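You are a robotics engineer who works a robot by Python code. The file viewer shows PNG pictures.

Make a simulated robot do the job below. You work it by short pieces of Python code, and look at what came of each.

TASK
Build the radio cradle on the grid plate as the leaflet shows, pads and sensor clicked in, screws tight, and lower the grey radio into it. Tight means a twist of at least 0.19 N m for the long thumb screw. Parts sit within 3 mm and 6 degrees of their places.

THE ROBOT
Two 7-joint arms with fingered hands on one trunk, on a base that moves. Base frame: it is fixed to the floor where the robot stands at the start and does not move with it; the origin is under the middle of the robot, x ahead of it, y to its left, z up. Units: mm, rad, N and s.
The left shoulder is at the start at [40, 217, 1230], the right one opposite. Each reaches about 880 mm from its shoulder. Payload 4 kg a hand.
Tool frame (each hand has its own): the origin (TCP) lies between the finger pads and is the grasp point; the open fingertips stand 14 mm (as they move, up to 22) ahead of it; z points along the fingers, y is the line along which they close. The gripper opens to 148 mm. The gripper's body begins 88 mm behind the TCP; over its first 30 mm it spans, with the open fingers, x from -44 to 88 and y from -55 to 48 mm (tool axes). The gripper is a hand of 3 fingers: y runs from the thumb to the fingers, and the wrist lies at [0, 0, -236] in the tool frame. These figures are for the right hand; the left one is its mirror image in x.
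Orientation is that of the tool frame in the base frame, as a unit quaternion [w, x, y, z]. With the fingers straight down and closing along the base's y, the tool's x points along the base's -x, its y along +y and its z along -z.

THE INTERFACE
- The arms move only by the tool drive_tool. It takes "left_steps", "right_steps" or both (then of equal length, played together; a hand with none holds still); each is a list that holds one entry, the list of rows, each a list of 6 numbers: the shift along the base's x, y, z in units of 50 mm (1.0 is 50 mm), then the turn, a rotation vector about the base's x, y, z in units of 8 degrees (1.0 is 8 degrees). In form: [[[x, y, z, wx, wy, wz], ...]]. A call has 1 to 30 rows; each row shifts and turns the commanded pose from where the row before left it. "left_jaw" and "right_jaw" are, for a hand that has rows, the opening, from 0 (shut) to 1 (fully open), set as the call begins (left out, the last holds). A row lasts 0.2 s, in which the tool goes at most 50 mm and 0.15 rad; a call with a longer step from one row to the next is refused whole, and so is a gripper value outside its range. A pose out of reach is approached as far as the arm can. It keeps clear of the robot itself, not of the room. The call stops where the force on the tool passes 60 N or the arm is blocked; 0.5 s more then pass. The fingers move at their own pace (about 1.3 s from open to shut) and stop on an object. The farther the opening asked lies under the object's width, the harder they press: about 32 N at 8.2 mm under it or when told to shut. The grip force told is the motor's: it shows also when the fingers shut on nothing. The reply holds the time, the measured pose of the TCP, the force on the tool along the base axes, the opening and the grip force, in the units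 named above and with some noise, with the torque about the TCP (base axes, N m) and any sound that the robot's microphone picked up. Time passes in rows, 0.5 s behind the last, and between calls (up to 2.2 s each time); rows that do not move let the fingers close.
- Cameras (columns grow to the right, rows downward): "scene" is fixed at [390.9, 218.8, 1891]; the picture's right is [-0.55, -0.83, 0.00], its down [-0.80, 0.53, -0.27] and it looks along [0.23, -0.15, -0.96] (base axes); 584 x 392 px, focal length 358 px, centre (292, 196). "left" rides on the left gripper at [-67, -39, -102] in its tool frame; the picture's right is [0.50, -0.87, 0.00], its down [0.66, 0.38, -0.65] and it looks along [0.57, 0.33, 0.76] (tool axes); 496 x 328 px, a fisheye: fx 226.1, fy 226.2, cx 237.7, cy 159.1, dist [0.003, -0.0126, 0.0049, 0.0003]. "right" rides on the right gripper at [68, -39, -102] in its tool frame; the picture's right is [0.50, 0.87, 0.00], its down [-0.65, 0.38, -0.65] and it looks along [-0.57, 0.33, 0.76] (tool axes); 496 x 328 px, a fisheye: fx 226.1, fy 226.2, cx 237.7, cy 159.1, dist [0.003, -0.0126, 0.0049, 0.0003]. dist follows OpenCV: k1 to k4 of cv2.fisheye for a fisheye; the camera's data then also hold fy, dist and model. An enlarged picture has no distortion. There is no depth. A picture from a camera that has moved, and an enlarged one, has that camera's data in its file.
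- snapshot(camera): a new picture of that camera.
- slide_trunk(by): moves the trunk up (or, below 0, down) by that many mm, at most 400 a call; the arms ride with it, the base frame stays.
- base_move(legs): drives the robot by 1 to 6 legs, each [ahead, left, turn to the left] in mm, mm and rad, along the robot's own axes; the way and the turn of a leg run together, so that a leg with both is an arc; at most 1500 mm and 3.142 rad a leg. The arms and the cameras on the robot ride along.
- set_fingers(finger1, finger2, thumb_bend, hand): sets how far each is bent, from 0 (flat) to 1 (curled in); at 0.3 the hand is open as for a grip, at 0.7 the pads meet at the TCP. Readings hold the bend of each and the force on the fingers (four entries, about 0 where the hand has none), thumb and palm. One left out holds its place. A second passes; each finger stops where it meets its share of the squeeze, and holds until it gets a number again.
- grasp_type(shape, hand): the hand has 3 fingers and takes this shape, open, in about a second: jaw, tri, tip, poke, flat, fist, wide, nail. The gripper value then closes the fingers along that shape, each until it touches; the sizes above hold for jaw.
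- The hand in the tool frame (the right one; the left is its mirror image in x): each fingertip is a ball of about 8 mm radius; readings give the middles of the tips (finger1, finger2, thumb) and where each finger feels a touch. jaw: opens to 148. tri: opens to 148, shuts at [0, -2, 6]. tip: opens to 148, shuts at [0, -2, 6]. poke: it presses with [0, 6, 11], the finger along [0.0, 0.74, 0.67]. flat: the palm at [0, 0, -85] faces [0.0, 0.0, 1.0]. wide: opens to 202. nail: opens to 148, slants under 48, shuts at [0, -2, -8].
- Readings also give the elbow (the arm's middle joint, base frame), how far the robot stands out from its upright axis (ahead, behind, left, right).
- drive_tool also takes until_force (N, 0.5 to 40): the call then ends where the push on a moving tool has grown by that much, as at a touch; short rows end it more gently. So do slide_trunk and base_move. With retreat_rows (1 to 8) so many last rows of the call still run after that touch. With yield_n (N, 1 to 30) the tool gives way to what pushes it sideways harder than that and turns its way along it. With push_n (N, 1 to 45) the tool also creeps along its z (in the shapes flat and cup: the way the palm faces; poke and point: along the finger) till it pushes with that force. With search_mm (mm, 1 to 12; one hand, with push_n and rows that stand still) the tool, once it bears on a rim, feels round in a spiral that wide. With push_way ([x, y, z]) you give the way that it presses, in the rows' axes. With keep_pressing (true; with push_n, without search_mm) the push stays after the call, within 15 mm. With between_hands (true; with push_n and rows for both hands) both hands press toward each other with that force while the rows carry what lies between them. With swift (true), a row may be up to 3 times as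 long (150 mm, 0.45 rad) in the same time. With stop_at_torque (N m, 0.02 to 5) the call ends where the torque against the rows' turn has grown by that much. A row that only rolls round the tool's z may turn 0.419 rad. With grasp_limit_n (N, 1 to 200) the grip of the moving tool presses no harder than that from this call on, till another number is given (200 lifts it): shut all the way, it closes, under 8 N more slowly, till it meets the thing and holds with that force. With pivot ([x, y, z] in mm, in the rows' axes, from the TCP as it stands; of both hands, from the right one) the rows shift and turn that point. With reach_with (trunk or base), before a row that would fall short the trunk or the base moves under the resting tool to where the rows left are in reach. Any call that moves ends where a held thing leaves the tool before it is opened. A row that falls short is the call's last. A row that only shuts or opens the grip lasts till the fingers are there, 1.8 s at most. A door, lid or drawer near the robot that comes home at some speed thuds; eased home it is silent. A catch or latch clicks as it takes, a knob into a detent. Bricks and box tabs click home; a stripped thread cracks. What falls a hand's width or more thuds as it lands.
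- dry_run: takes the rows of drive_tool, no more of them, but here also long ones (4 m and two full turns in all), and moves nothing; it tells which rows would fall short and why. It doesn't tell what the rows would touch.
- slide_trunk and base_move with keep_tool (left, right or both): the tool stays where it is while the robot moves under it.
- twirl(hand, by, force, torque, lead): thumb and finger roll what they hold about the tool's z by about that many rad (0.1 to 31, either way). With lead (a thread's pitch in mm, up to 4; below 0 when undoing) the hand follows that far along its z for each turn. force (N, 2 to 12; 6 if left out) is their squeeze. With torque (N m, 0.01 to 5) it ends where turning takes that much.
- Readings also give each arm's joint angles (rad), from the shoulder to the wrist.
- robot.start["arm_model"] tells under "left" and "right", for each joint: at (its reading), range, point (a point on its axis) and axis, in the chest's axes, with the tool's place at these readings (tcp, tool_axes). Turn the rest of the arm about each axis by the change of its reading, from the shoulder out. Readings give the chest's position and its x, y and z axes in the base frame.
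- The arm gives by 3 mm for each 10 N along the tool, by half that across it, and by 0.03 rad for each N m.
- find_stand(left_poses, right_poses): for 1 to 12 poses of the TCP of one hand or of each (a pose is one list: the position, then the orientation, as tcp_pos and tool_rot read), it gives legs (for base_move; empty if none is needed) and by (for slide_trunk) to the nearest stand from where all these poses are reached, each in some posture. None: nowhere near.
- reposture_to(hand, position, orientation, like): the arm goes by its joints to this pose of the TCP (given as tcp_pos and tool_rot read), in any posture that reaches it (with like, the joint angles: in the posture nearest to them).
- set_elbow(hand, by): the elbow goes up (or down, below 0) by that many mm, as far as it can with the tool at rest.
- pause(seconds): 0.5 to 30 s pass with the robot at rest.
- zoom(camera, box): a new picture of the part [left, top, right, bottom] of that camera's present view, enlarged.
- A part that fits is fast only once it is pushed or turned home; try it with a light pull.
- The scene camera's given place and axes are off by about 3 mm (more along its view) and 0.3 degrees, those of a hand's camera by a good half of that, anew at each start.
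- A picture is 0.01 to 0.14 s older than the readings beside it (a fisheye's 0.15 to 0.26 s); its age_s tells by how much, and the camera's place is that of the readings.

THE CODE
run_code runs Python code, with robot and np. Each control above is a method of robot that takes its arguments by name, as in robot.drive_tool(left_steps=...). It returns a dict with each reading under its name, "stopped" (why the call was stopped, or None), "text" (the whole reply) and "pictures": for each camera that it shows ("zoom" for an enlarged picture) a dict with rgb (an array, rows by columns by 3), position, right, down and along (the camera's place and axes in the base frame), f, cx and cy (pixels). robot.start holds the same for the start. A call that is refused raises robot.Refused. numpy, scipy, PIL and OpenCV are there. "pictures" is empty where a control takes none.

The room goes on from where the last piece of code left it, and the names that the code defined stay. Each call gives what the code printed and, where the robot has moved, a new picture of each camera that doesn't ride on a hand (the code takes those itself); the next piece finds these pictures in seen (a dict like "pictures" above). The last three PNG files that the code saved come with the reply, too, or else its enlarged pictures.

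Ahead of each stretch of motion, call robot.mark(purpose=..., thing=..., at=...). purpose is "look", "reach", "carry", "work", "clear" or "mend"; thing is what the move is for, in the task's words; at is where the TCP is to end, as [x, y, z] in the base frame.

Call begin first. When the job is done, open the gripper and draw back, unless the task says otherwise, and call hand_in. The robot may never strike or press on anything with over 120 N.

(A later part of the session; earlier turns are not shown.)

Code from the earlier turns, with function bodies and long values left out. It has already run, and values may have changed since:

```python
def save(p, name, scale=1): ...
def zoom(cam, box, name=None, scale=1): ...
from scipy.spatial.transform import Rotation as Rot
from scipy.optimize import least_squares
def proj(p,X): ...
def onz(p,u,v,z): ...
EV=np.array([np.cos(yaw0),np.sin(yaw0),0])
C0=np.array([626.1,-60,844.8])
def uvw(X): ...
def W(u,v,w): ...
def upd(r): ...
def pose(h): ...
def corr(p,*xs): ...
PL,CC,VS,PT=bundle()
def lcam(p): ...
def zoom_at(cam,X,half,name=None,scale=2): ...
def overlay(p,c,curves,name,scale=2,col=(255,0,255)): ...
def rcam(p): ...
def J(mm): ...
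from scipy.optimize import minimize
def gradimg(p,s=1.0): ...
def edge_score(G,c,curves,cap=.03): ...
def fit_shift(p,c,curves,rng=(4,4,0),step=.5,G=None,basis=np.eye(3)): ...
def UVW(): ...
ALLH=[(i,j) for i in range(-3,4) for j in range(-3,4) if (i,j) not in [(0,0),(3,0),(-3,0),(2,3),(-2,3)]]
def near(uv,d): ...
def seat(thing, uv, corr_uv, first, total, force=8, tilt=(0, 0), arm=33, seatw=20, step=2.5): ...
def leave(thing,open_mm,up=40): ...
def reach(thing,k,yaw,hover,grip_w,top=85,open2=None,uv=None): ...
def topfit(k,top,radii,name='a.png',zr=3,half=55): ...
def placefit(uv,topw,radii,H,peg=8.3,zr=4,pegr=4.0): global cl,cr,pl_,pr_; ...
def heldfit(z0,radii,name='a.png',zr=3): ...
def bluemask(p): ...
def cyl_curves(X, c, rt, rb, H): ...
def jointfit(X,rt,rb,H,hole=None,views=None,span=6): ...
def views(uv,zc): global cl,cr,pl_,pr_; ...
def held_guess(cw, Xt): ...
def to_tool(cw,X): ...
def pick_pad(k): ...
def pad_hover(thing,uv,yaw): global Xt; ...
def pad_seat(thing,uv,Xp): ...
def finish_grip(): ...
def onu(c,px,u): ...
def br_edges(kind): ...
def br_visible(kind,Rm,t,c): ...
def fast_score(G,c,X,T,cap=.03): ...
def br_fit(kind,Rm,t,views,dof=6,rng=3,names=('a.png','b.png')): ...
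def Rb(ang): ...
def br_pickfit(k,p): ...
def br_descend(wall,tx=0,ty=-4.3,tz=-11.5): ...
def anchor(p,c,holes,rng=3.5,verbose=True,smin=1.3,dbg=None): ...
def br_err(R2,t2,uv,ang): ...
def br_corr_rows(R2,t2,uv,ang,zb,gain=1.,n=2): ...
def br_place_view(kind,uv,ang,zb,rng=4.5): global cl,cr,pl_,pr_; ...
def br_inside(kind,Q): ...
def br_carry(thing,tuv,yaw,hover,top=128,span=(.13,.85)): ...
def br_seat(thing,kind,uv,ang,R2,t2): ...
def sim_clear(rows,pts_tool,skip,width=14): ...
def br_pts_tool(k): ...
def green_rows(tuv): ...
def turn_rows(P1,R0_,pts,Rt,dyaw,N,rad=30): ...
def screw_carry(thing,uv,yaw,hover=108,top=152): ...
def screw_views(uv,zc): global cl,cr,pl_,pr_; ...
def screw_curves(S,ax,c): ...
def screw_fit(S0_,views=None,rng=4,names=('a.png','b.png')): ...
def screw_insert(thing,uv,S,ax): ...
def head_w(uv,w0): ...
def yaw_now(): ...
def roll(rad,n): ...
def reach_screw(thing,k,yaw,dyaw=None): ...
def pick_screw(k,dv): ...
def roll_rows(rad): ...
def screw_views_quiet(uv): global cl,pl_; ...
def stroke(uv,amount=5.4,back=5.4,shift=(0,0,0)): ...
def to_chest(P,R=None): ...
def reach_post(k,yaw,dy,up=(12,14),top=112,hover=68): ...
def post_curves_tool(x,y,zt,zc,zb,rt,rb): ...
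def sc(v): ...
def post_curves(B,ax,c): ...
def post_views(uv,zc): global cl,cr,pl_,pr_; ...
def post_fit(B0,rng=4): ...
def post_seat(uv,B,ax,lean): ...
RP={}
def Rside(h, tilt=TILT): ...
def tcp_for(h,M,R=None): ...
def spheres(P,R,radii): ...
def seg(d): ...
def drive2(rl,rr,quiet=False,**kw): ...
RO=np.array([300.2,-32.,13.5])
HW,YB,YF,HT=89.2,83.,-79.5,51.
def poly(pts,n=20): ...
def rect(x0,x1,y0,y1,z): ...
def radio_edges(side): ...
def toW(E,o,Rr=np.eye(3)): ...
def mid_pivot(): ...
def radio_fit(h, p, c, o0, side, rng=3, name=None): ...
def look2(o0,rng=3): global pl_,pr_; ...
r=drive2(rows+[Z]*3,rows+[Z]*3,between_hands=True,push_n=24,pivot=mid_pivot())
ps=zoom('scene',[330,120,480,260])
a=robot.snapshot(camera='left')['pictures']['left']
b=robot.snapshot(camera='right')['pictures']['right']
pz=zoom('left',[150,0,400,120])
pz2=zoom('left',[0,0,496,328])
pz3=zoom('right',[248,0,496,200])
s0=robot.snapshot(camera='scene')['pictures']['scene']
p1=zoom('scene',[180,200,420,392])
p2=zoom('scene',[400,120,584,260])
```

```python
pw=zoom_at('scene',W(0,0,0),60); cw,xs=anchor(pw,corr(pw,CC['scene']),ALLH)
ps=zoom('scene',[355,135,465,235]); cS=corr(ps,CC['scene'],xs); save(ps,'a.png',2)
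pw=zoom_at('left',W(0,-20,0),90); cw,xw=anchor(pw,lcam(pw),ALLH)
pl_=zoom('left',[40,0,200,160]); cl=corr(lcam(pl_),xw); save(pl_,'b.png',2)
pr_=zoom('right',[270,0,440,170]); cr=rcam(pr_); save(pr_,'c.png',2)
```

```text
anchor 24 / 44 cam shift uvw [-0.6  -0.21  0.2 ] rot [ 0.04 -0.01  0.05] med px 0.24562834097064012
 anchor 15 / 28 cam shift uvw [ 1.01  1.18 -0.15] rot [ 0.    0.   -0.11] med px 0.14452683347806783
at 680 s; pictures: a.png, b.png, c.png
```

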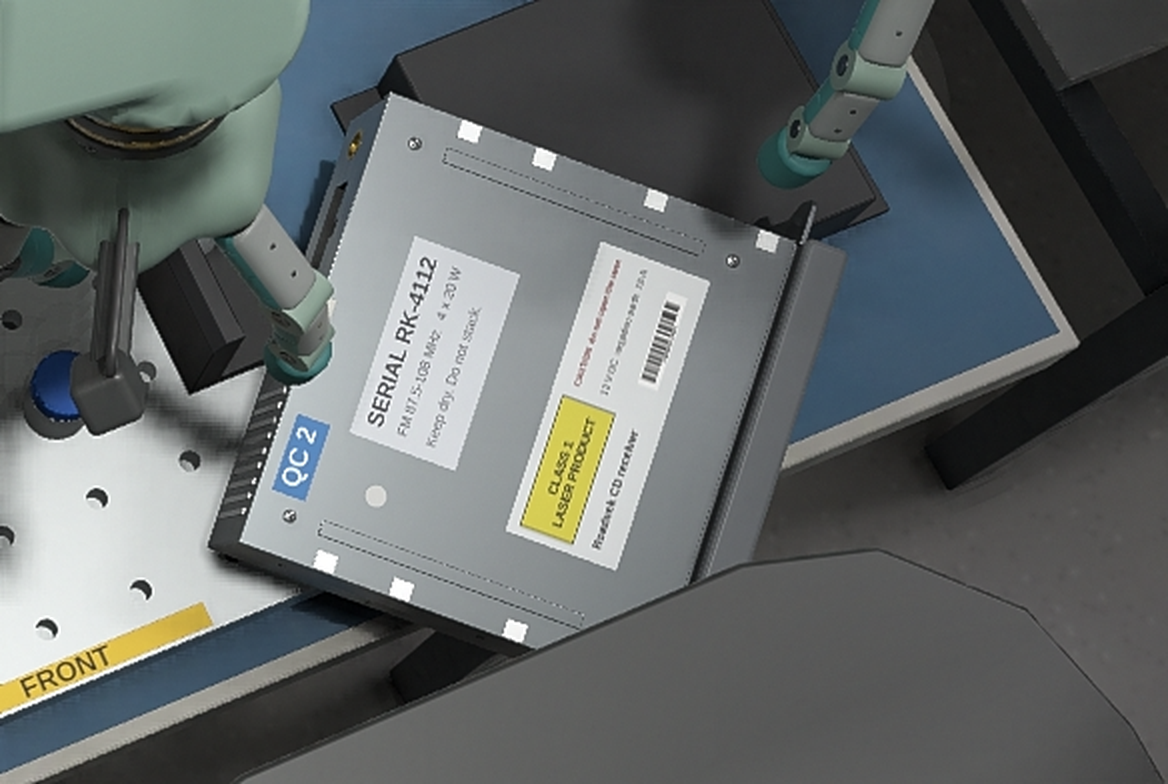

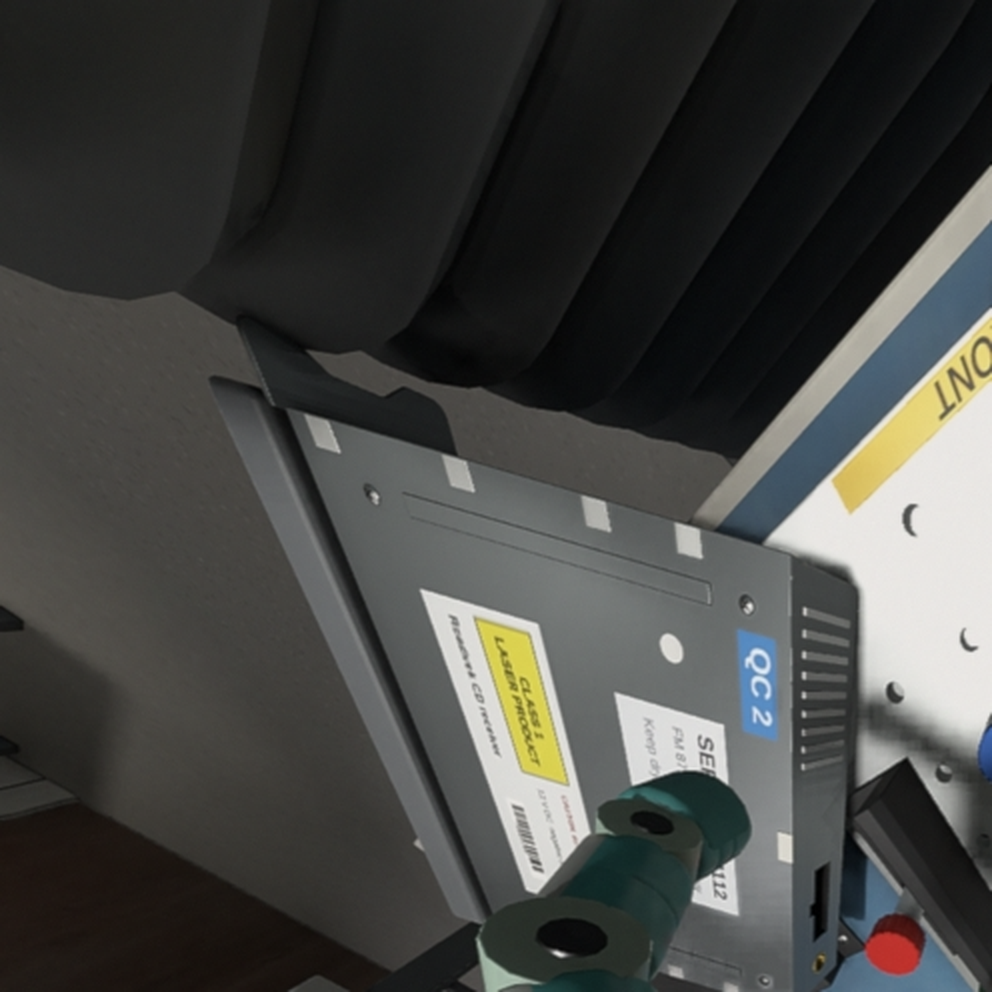

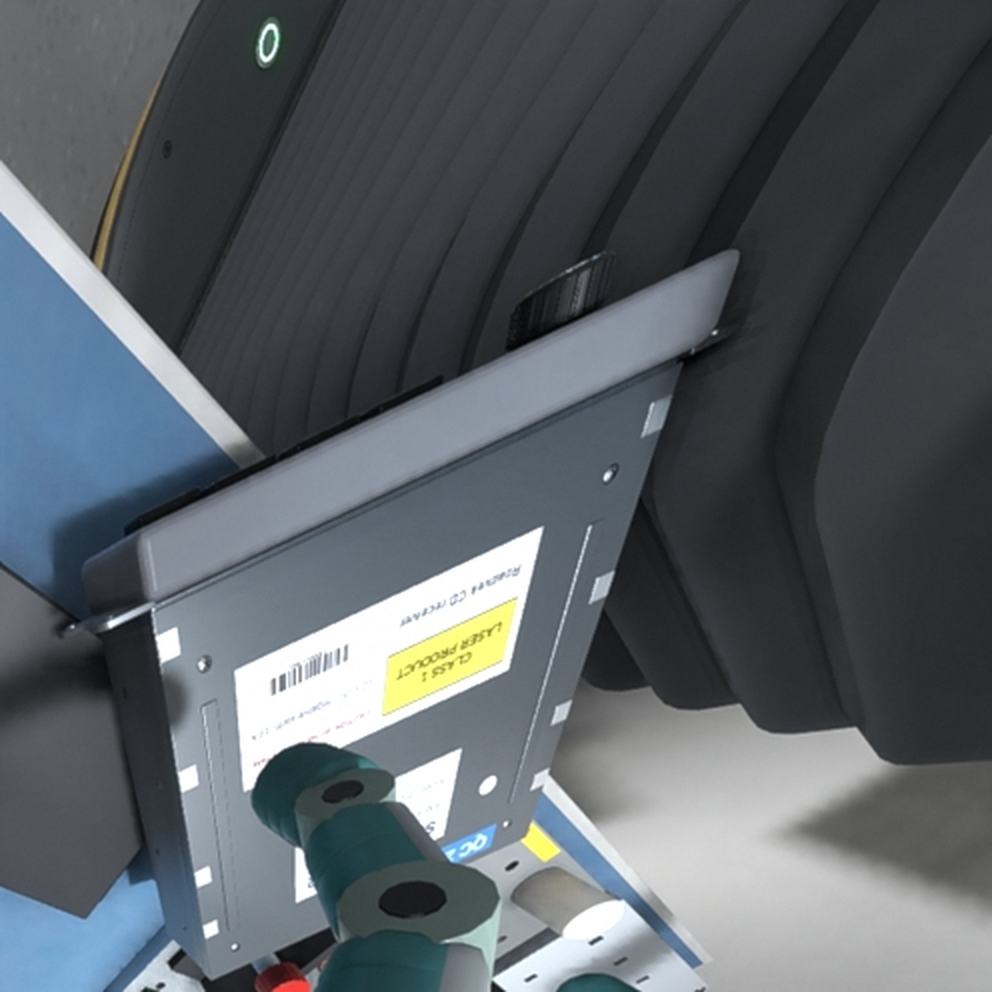

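```python
RM={k:np.r_[RP[k][:2]-RO[:2],HT] for k in RP}
obsS={'sBL':(351,434),'sBR':(415,236),'sFR':(520,274),'sFL':(456,471),'bBL':(505,531),'bBR':(601,242),'bFR':(709,281),'bFL':(614,570),'dot':(376,496),'kBL':(290,516),'kBR':(415,144),'kFR':(733,261)}
obsL={'sBL':(722,725),'sBR':(738,914),'sFL':(615,693),'bBL':(538,623),'bFL':(420,589),'dot':(671,648),'kBL':(747,605),'kFL':(373,494),'kBR':(765,981)}
obsR={'sFL':(461,749),'bBL':(510,672),'bFL':(543,527),'bFR':(235,670),'dot':(488,785),'kBL':(506,824),'kFL':(610,474),'kFR':(204,663),'kBR':(235,947)}
def pnp(views,x0):
    def f(x):
        Rr=Rot.from_rotvec(x[3:]).as_matrix()
        return np.concatenate([(proj(c,C0+(np.array([RM[k] for k in o])@Rr.T+x[:3])@UVW())-np.array(list(o.values()))/2).ravel() for c,o in views])
    s=least_squares(f,x0,loss='soft_l1'); Rr=Rot.from_rotvec(s.x[3:]).as_matrix()
    print('origin',s.x[:3].round(1),'yaw,pitch,roll',Rot.from_matrix(Rr).as_euler('ZYX',degrees=True).round(1),'rms px',np.sqrt(np.mean(s.fun**2)).round(2)); return s.x[:3],Rr
x0=np.r_[200,-110,10,0,0,.9]
for v in([(cS,obsS)],[(cl,obsL)],[(cr,obsR)],[(cS,obsS),(cl,obsL),(cr,obsR)]): o,Rr=pnp(v,x0)
for n,q in {'BL':(-89,83,0),'BR':(89,83,0),'FL':(-89,-79.5,0),'FR':(89,-79.5,0),'fascL':(-91,-101,0),'fascR':(91,-101,0),'earL':(-107,-81,0),'earLtop':(-107,-81,51),'earR':(107,-81,0),'mid':(0,-8,25)}.items(): print(n,(Rr@np.array(q,float)+o).round(1))
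# table edge, stand, trunk
for n,(a,b),w in [('tableFR',(1080,345),-18),('tableF',(783,472),-18),('tableF2',(200,722),-18),('standBL',(397,56),13.5),('standFR',(872,196),13.5),('plateF',(0,712),0),('plateF2',(300,594),0)]: print(n,uvw(onz(cS,a/2,b/2,C0[2]+w)).round(1))
print(uvw(np.array([202.3,-24.5,C0[2]])))
```

```text
origin [ 193.2 -102.9    4.5] yaw,pitch,roll [ 47.5 -11.5   7.9] rms px 0.34
origin [ 191.1 -105.    10.2] yaw,pitch,roll [ 47.6 -10.3   7.4] rms px 0.29
origin [ 190.  -105.7   10.2] yaw,pitch,roll [47.5 -9.9  7.6] rms px 0.52
origin [ 190.2 -105.2   10.4] yaw,pitch,roll [ 47.5 -10.    7.6] rms px 0.59
BL [  69.1 -115.6    5.8]
BR [187.6  13.6  36.6]
FL [ 190.3 -221.7  -15.4]
FR [308.8 -92.6  15.5]
fascL [ 205.  -237.2  -18.5]
fascR [ 326.2 -105.2   13. ]
earL [ 179.4 -235.8  -18.7]
earLtop [ 178.5 -246.8   31.1]
earR [321.9 -80.5  18.4]
mid [ 195.7 -115.8   33.8]
tableFR [ 436.6 -170.6  -18. ]
tableF [ 300.5 -171.6  -18. ]
tableF2 [  42.9 -173.5  -18. ]
standBL [226.6  38.8  13.5]
standFR [373.1 -88.1  13.5]
plateF [ -30.4 -142.6    0. ]
plateF2 [  95.7 -145.     0. ]
[  46.96 -429.74    0.  ]
at 680 s; pictures: none, as the robot has not moved
```

```python
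oR,RR_=o.copy(),Rr.copy()
for w in (60,80,100,120,140,160):
    print(w,[uvw(onz(cS,a/2,b/2,C0[2]+w)).round(0)[:2] for a,b in((240,778),(740,565),(878,550),(1027,608))])
cur=[]
for w,col in((100,0),(140,0)):
    cur+= [onz(cS,a/2,b/2,C0[2]+w) for a,b in((240,778),(740,565),(878,550),(1027,608))]
p=zoom('right',[330,0,496,166]); c=rcam(p)
rays=[np.array([onz(cS,a/2,b/2,C0[2]+w) for w in range(60,200,10)]) for a,b in((240,778),(740,565),(878,550),(1027,608))]
overlay(p,c,rays,'a.png'); print([proj(c,r_)[[0,4,8]].round(0)*2 for r_ in rays])
p=zoom('left',[0,0,150,150]); c=corr(lcam(p),xw); overlay(p,c,rays,'b.png'); print([proj(c,r_)[[0,4,8]].round(0)*2 for r_ in rays])
```

```text
60 [array([  27., -206.]), array([ 230., -205.]), array([ 279., -220.]), array([ 319., -260.])]
80 [array([  22., -208.]), array([ 221., -207.]), array([ 269., -221.]), array([ 308., -260.])]
100 [array([  17., -209.]), array([ 212., -209.]), array([ 259., -223.]), array([ 296., -261.])]
120 [array([  12., -211.]), array([ 202., -210.]), array([ 249., -224.]), array([ 285., -261.])]
140 [array([   7., -213.]), array([ 193., -212.]), array([ 238., -225.]), array([ 274., -262.])]
160 [array([   2., -214.]), array([ 184., -214.]), array([ 228., -227.]), array([ 263., -263.])]
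[array([[ 878.,  378.],
       [ 956.,  396.],
       [1060.,  424.]]), array([[ 796.,  186.],
       [ 922.,  184.],
       [1126.,  182.]]), array([[ 798.,   30.],
       [ 972.,  -14.],
       [1310.,  -98.]]), array([[  954.,  -478.],
       [ 1418.,  -860.],
       [ 3508., -2578.]])]
[array([[   592.,   -224.],
       [   254.,  -1068.],
       [ -6708., -18432.]]), array([[ 282.,  616.],
       [  88.,  568.],
       [-294.,  474.]]), array([[ 192.,  658.],
       [  -8.,  624.],
       [-378.,  562.]]), array([[  -2.,  600.],
       [-262.,  548.],
       [-762.,  452.]])]
at 680 s; pictures: a.png, b.png
```

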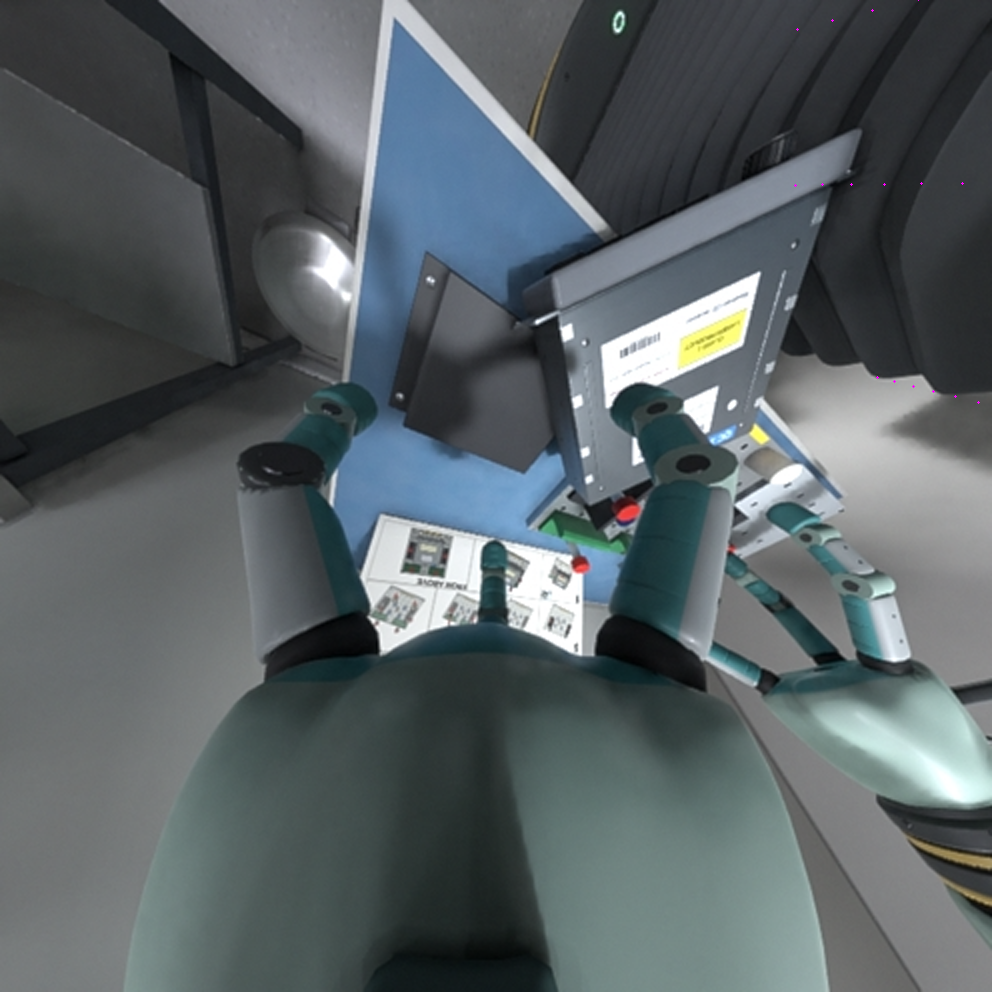

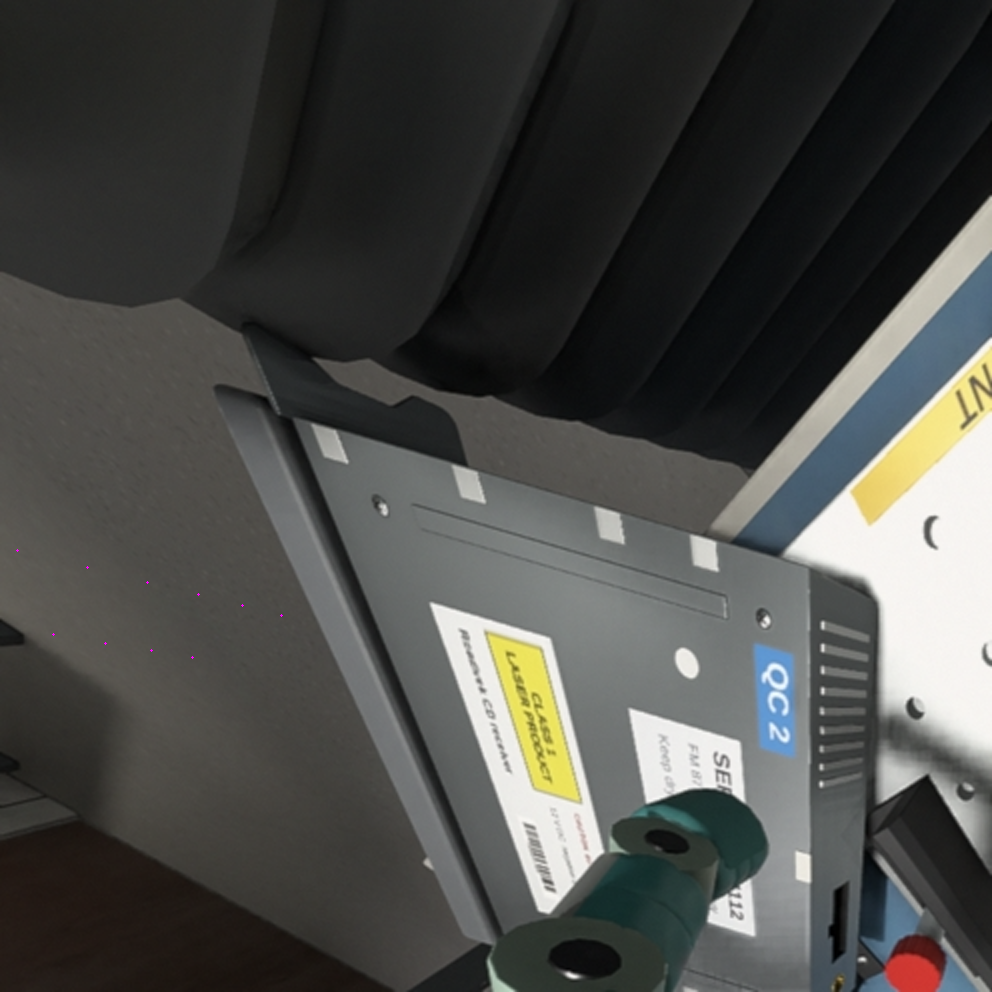

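```python
robot.mark(purpose='mend',thing='grey radio',at=(pose('left')[0]-150*EV).tolist())
r=upd(robot.base_move(legs=[[-10,0,0]])); print(r['clock'],r['stopped'],r['robot x, y, heading'],[l for l in r['text'].split('\n') if 'leant' in l or 'heard' in l])
def scene_radio(o0,R0,name='a.png',box=(355,135,465,235),rng=3):
    global ps,cS
    ps=zoom('scene',list(box)); cS=corr(ps,CC['scene'],xs)
    return radio_fit_views([(ps,cS)],o0,R0,names=[name],rng=rng,fixz=True)
def top_edges():
    return rect(-37.1,41,16.4,58.1,HT)+rect(-51.9,63.1,-53.1,-8.8,HT)+poly(np.array([[-HW,YF,HT],[-HW,YB,HT],[HW,YB,HT],[HW,YF,HT]]),30)
def radio_fit_views(vs,o0,R0,names=(),rng=3,fixz=False,sides=None):
    Gs=[[gradimg(p,s) for p,c in vs] for s in(2.5,1.)]
    Es=[top_edges() if not sides or not s else radio_edges(s) for s in (sides or [0]*len(vs))]
    XT=[(np.vstack(E),np.vstack([np.gradient(e,axis=0) for e in E])*.1) for E in Es]
    def geo(x): return Rot.from_rotvec(np.radians(x[3:])*([0,0,1] if fixz else 1)).as_matrix()@R0,o0+x[:3]*([1,1,0] if fixz else 1)
    def sc(x,lv):
        Rr,o=geo(x); return sum(fast_score(G,c,C0+(X@Rr.T+o)@UVW(),T@Rr.T@UVW()) for G,(p,c),(X,T) in zip(Gs[lv],vs,XT))
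    g=np.arange(-rng,rng+.1,1.5)
    cands=sorted((-sc(np.array([a,b,z,0,0,t]),0),(a,b,z,0,0,t)) for a in g for b in g for z in ([0] if fixz else g) for t in(-1.5,0,1.5))[:5]; res=[]
    for _,x in cands:
        x=np.array(x,float)
        for lv,st_ in((0,1.),(1,.4)):
            s=minimize(lambda y:-sc(y,lv),x,method='Nelder-Mead',options=dict(xatol=.03,fatol=1e-4,maxfev=600,initial_simplex=np.vstack([x,x+st_*np.diag([1,1,1,.5,.5,.5])]))); x=s.x
        res.append((s.fun,tuple(x)))
    fun,x=min(res); Rr,o=geo(np.array(x))
    for (p,c),nm,E in zip(vs,names,Es): overlay(p,c,toW(E,o,Rr),nm)
    print('radio origin',o.round(1),'yaw,pitch,roll',Rot.from_matrix(Rr).as_euler('ZYX',degrees=True).round(2),'score',round(-fun/len(vs),2)); return o,Rr
old=(ps,cS)
radio_fit_views([old],oR,RR_,fixz=True)
scene_radio(oR,RR_)
pr_=zoom('right',[270,0,440,170]); save(pr_,'b.png',2)
```

```text
681.5 None [192.7, -28.2, -0.187] ['the trunk leant on something, up to 6 N']
radio origin [ 189.9 -105.1   10.4] yaw,pitch,roll [47.54 -9.98  7.61] score 2.83
radio origin [ 191.1 -107.6   10.4] yaw,pitch,roll [47.08 -9.98  7.61] score 2.9
at 681 s; pictures: scene, a.png, b.png
```

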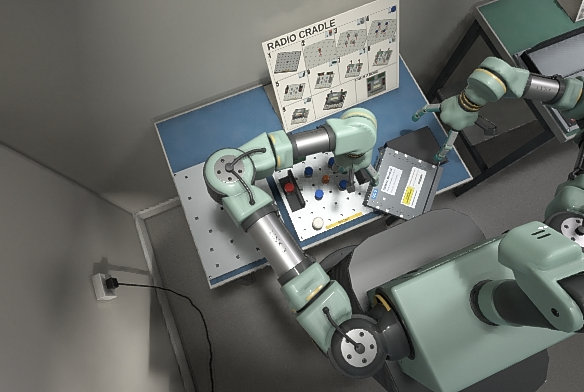

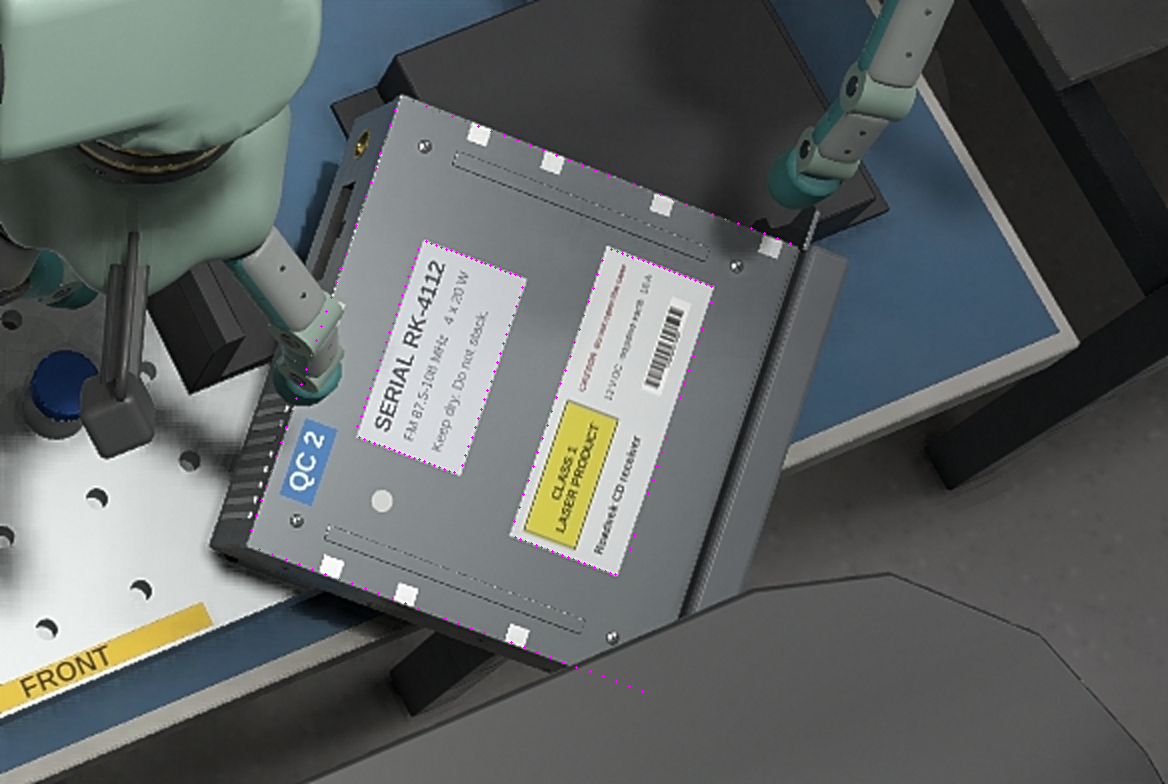

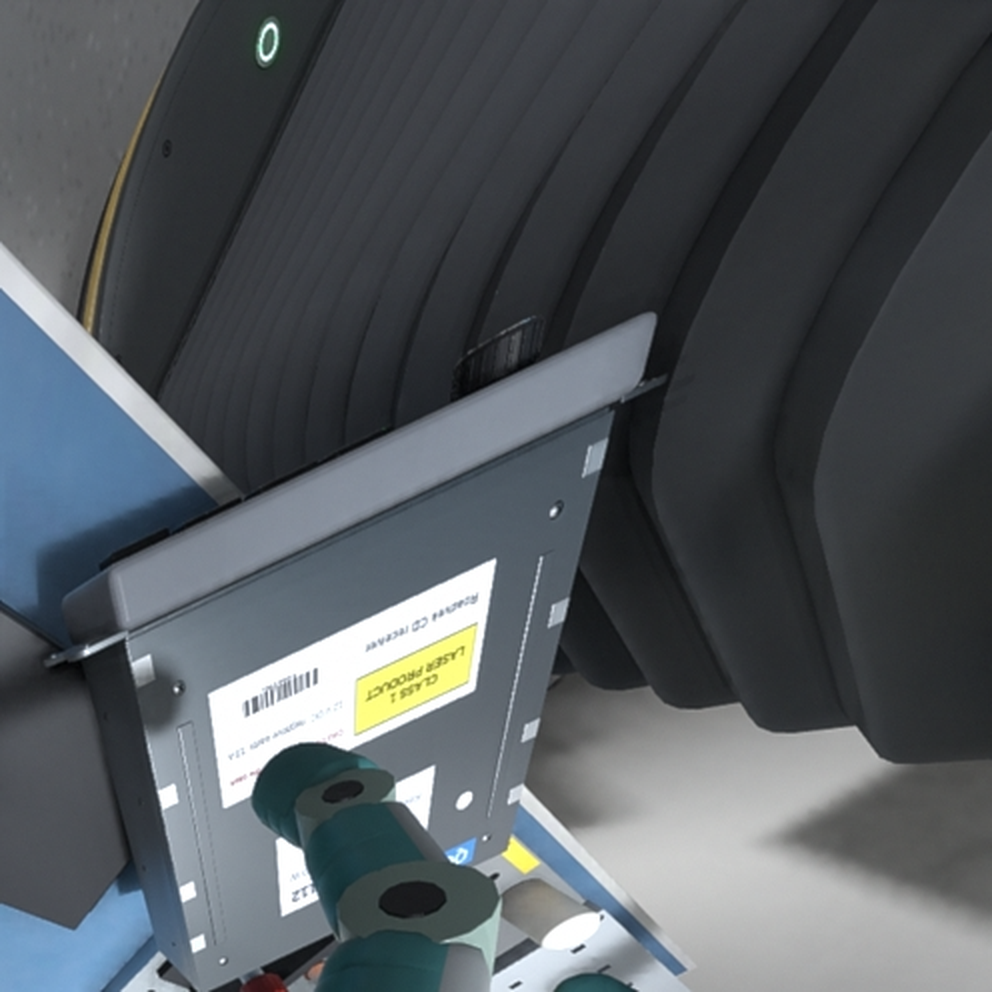

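```python
def three(o0,R0,boxL=(40,0,200,160),boxR=(270,0,440,170),boxS=(355,135,465,235)):
    global ps,cS,pl_,cl,pr_,cr,xw
    ps=zoom('scene',list(boxS)); cS=corr(ps,CC['scene'],xs)
    pw=zoom_at('left',W(0,-20,0),90); cw,xw=anchor(pw,lcam(pw),ALLH)
    pl_=zoom('left',list(boxL)); cl=corr(lcam(pl_),xw); pr_=zoom('right',list(boxR)); cr=rcam(pr_)
    return radio_fit_views([(ps,cS),(pl_,cl),(pr_,cr)],o0,R0,names=['a.png','b.png','c.png'],rng=4.5)
o,Rr=three(oR+[1,-2,0],RR_)
for n,q in {'BL':(-89,83,0),'BR':(89,83,0),'FL':(-89,-79.5,0),'FR':(89,-79.5,0),'earLtop':(-107,-81,51),'mid':(0,-8,25)}.items(): print(n,(Rr@np.array(q,float)+o).round(1))
n=Rr[:,2]; wb=lambda u,v:o[2]-(n[0]*(u-o[0])+n[1]*(v-o[1]))/n[2]
print('bottom above supports: plate',wb(142,-143),wb(100,-143),'stand',wb(227,-88)-13.5,wb(305,-88)-13.5,'table',wb(135,-172)+18,wb(265,-172)+18, 'tilt',np.degrees(np.arccos(n[2])))
```

```text
anchor 16 / 30 cam shift uvw [ 1.25 -2.53  1.86] rot [-0.05 -0.    0.02] med px 0.12987015960909787
radio origin [ 191.2 -104.3    9.3] yaw,pitch,roll [ 47.54 -11.45   9.79] score 2.34
BL [  70.  -115.5    5.4]
BR [187.8  13.2  40.8]
FL [ 191.9 -219.6  -21.6]
FR [309.6 -90.9  13.7]
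earLtop [ 180.8 -246.8   23.8]
mid [ 197.  -115.9   32.1]
bottom above supports: plate -1.4236162753729609 -1.713785013381809 stand 0.4198950265771444 0.958779825736432 table 8.747446152888154 9.645587484820306 tilt 15.023276877262436
at 681 s; pictures: a.png, b.png, c.png
```

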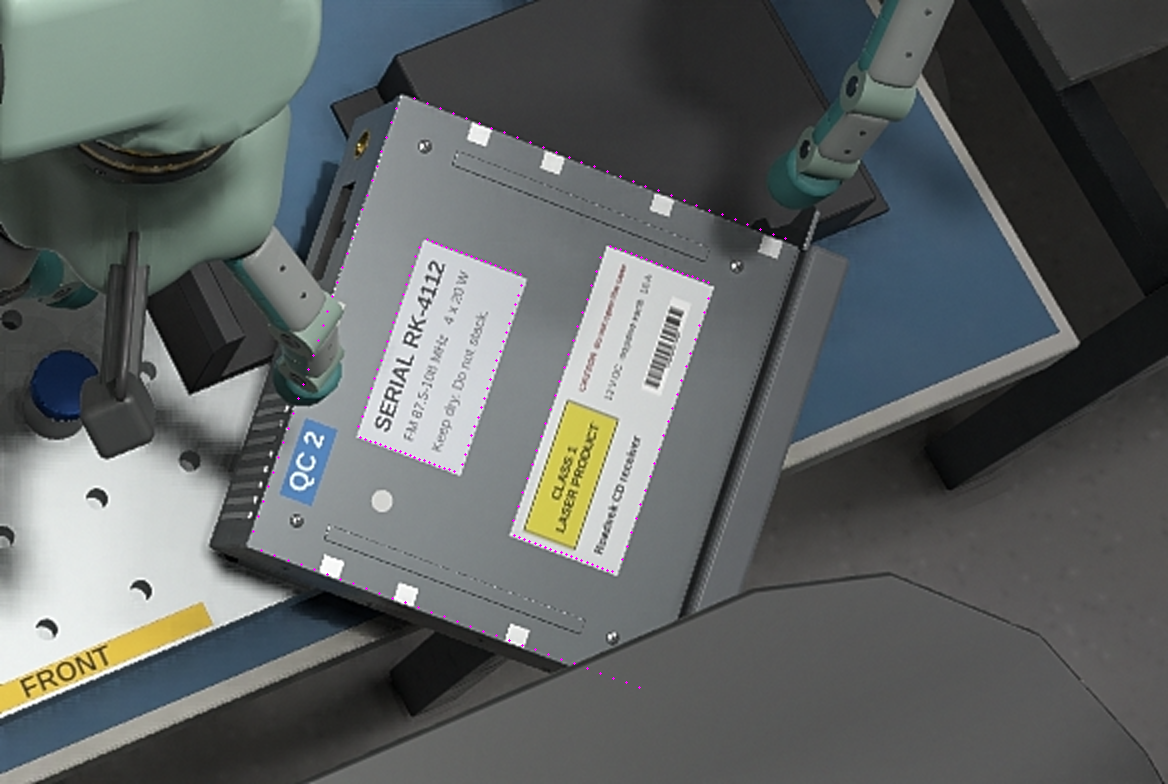

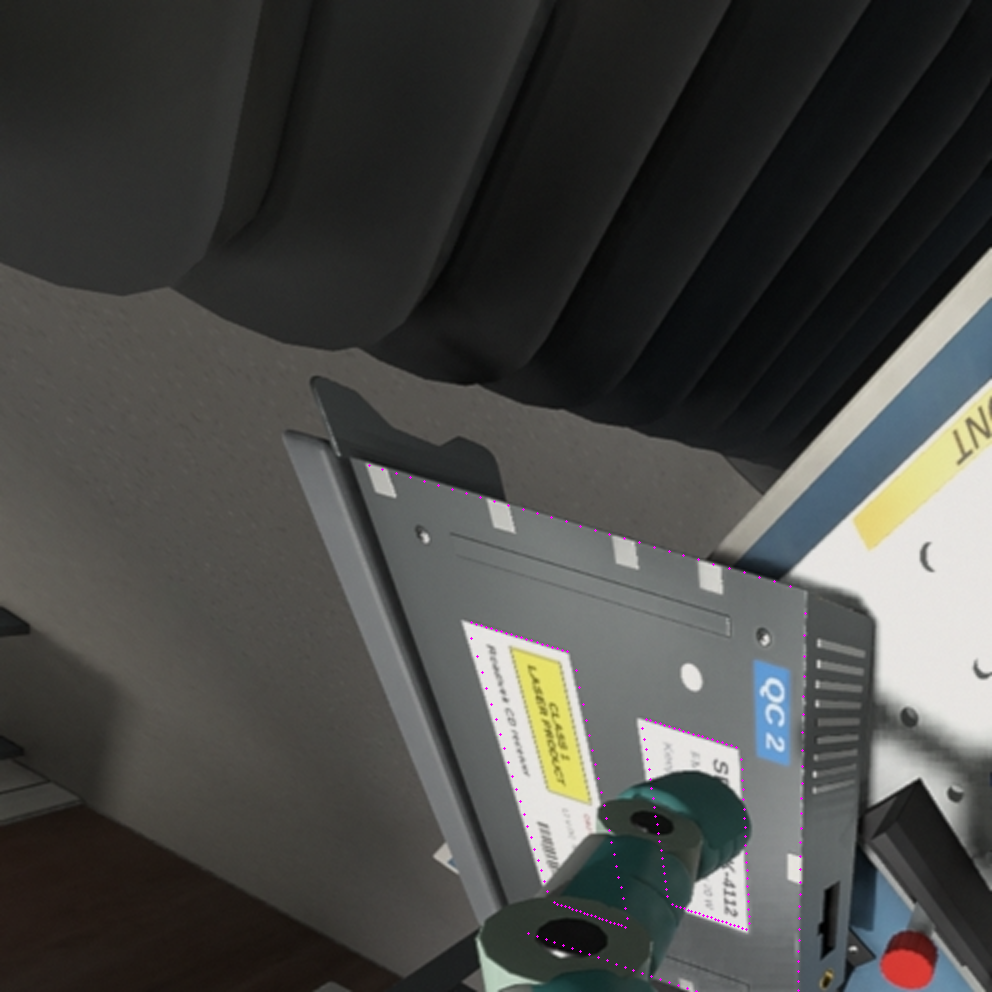

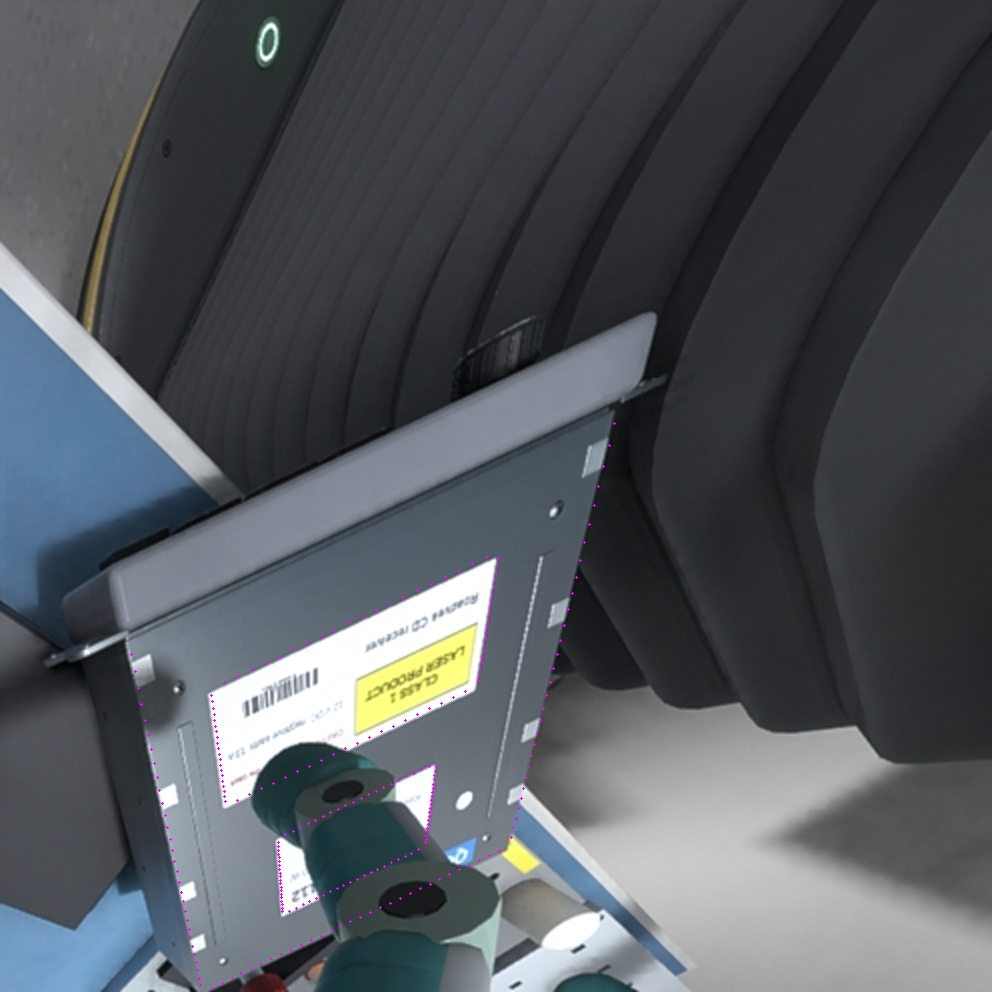

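```python
oR,RR_=o.copy(),Rr.copy()
r=upd(robot.base_move(legs=[[-140,0,0]])); print(r['clock'],r['stopped'],r['robot x, y, heading'],[l for l in r['text'].split('\n') if 'leant' in l or 'heard' in l])
scene_radio(oR,RR_,box=(355,135,465,245))
p1=zoom('scene',[250,180,490,340]); save(p1,'b.png',2)
a=robot.snapshot(camera='left')['pictures']['left']; save(a,'c.png',2)
```

```text
683.3 None [58.3, 0.6, -0.192] []
radio origin [ 190.8 -104.9    9.3] yaw,pitch,roll [ 47.18 -11.45   9.79] score 1.8
at 683 s; pictures: scene, a.png, b.png, c.png
```

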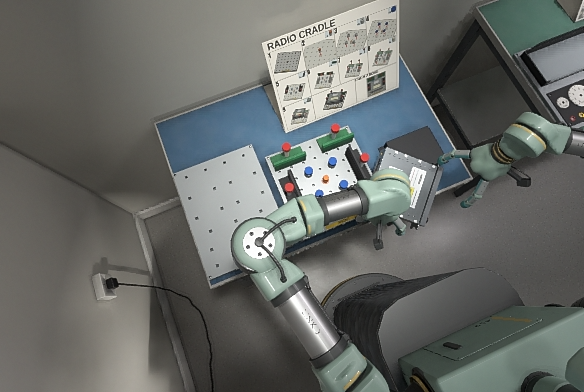

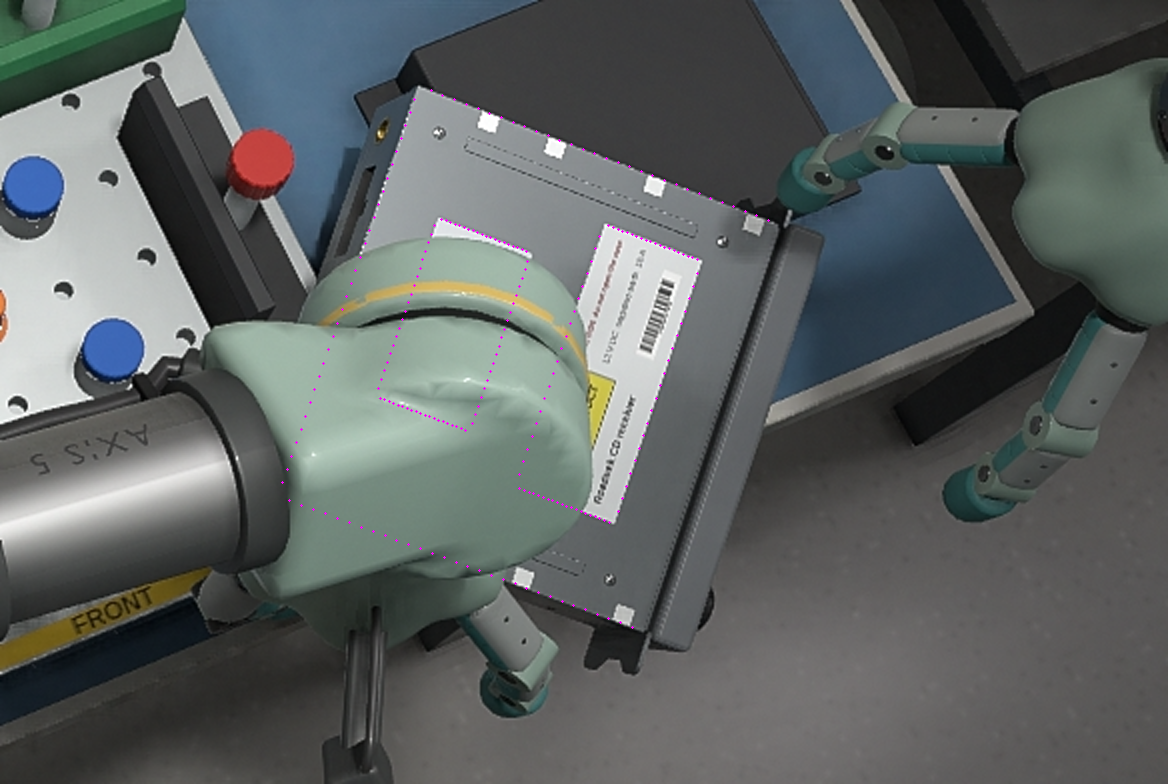

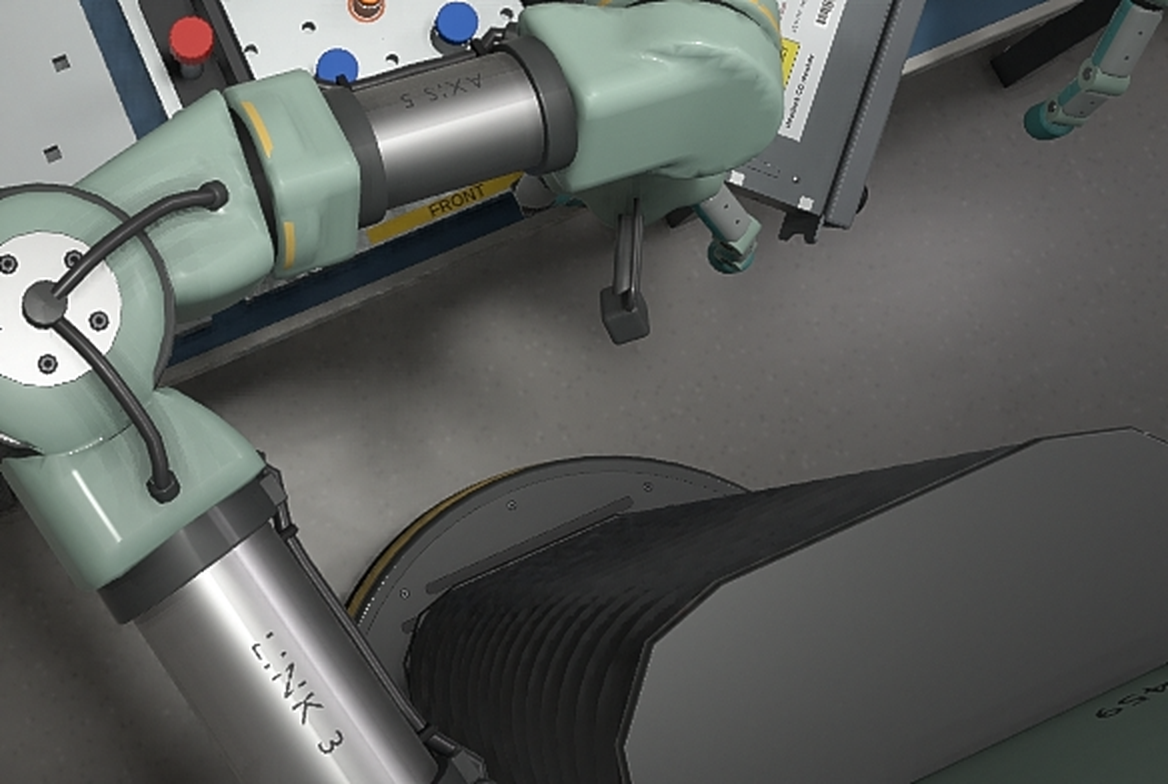

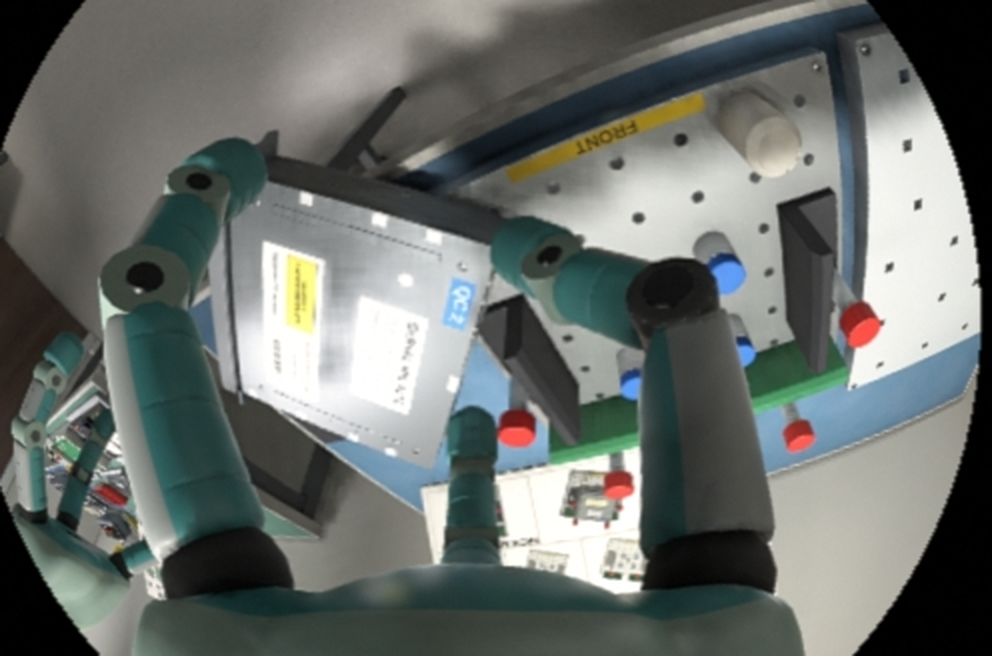

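```python
p=zoom('left',[200,0,400,100]); save(p,'a.png',2)
p=zoom('left',[60,0,260,100]); save(p,'b.png',2)
p=zoom('right',[0,0,496,328]); save(p,'c.png',2)
```

```text
at 683 s; pictures: a.png, b.png, c.png
```

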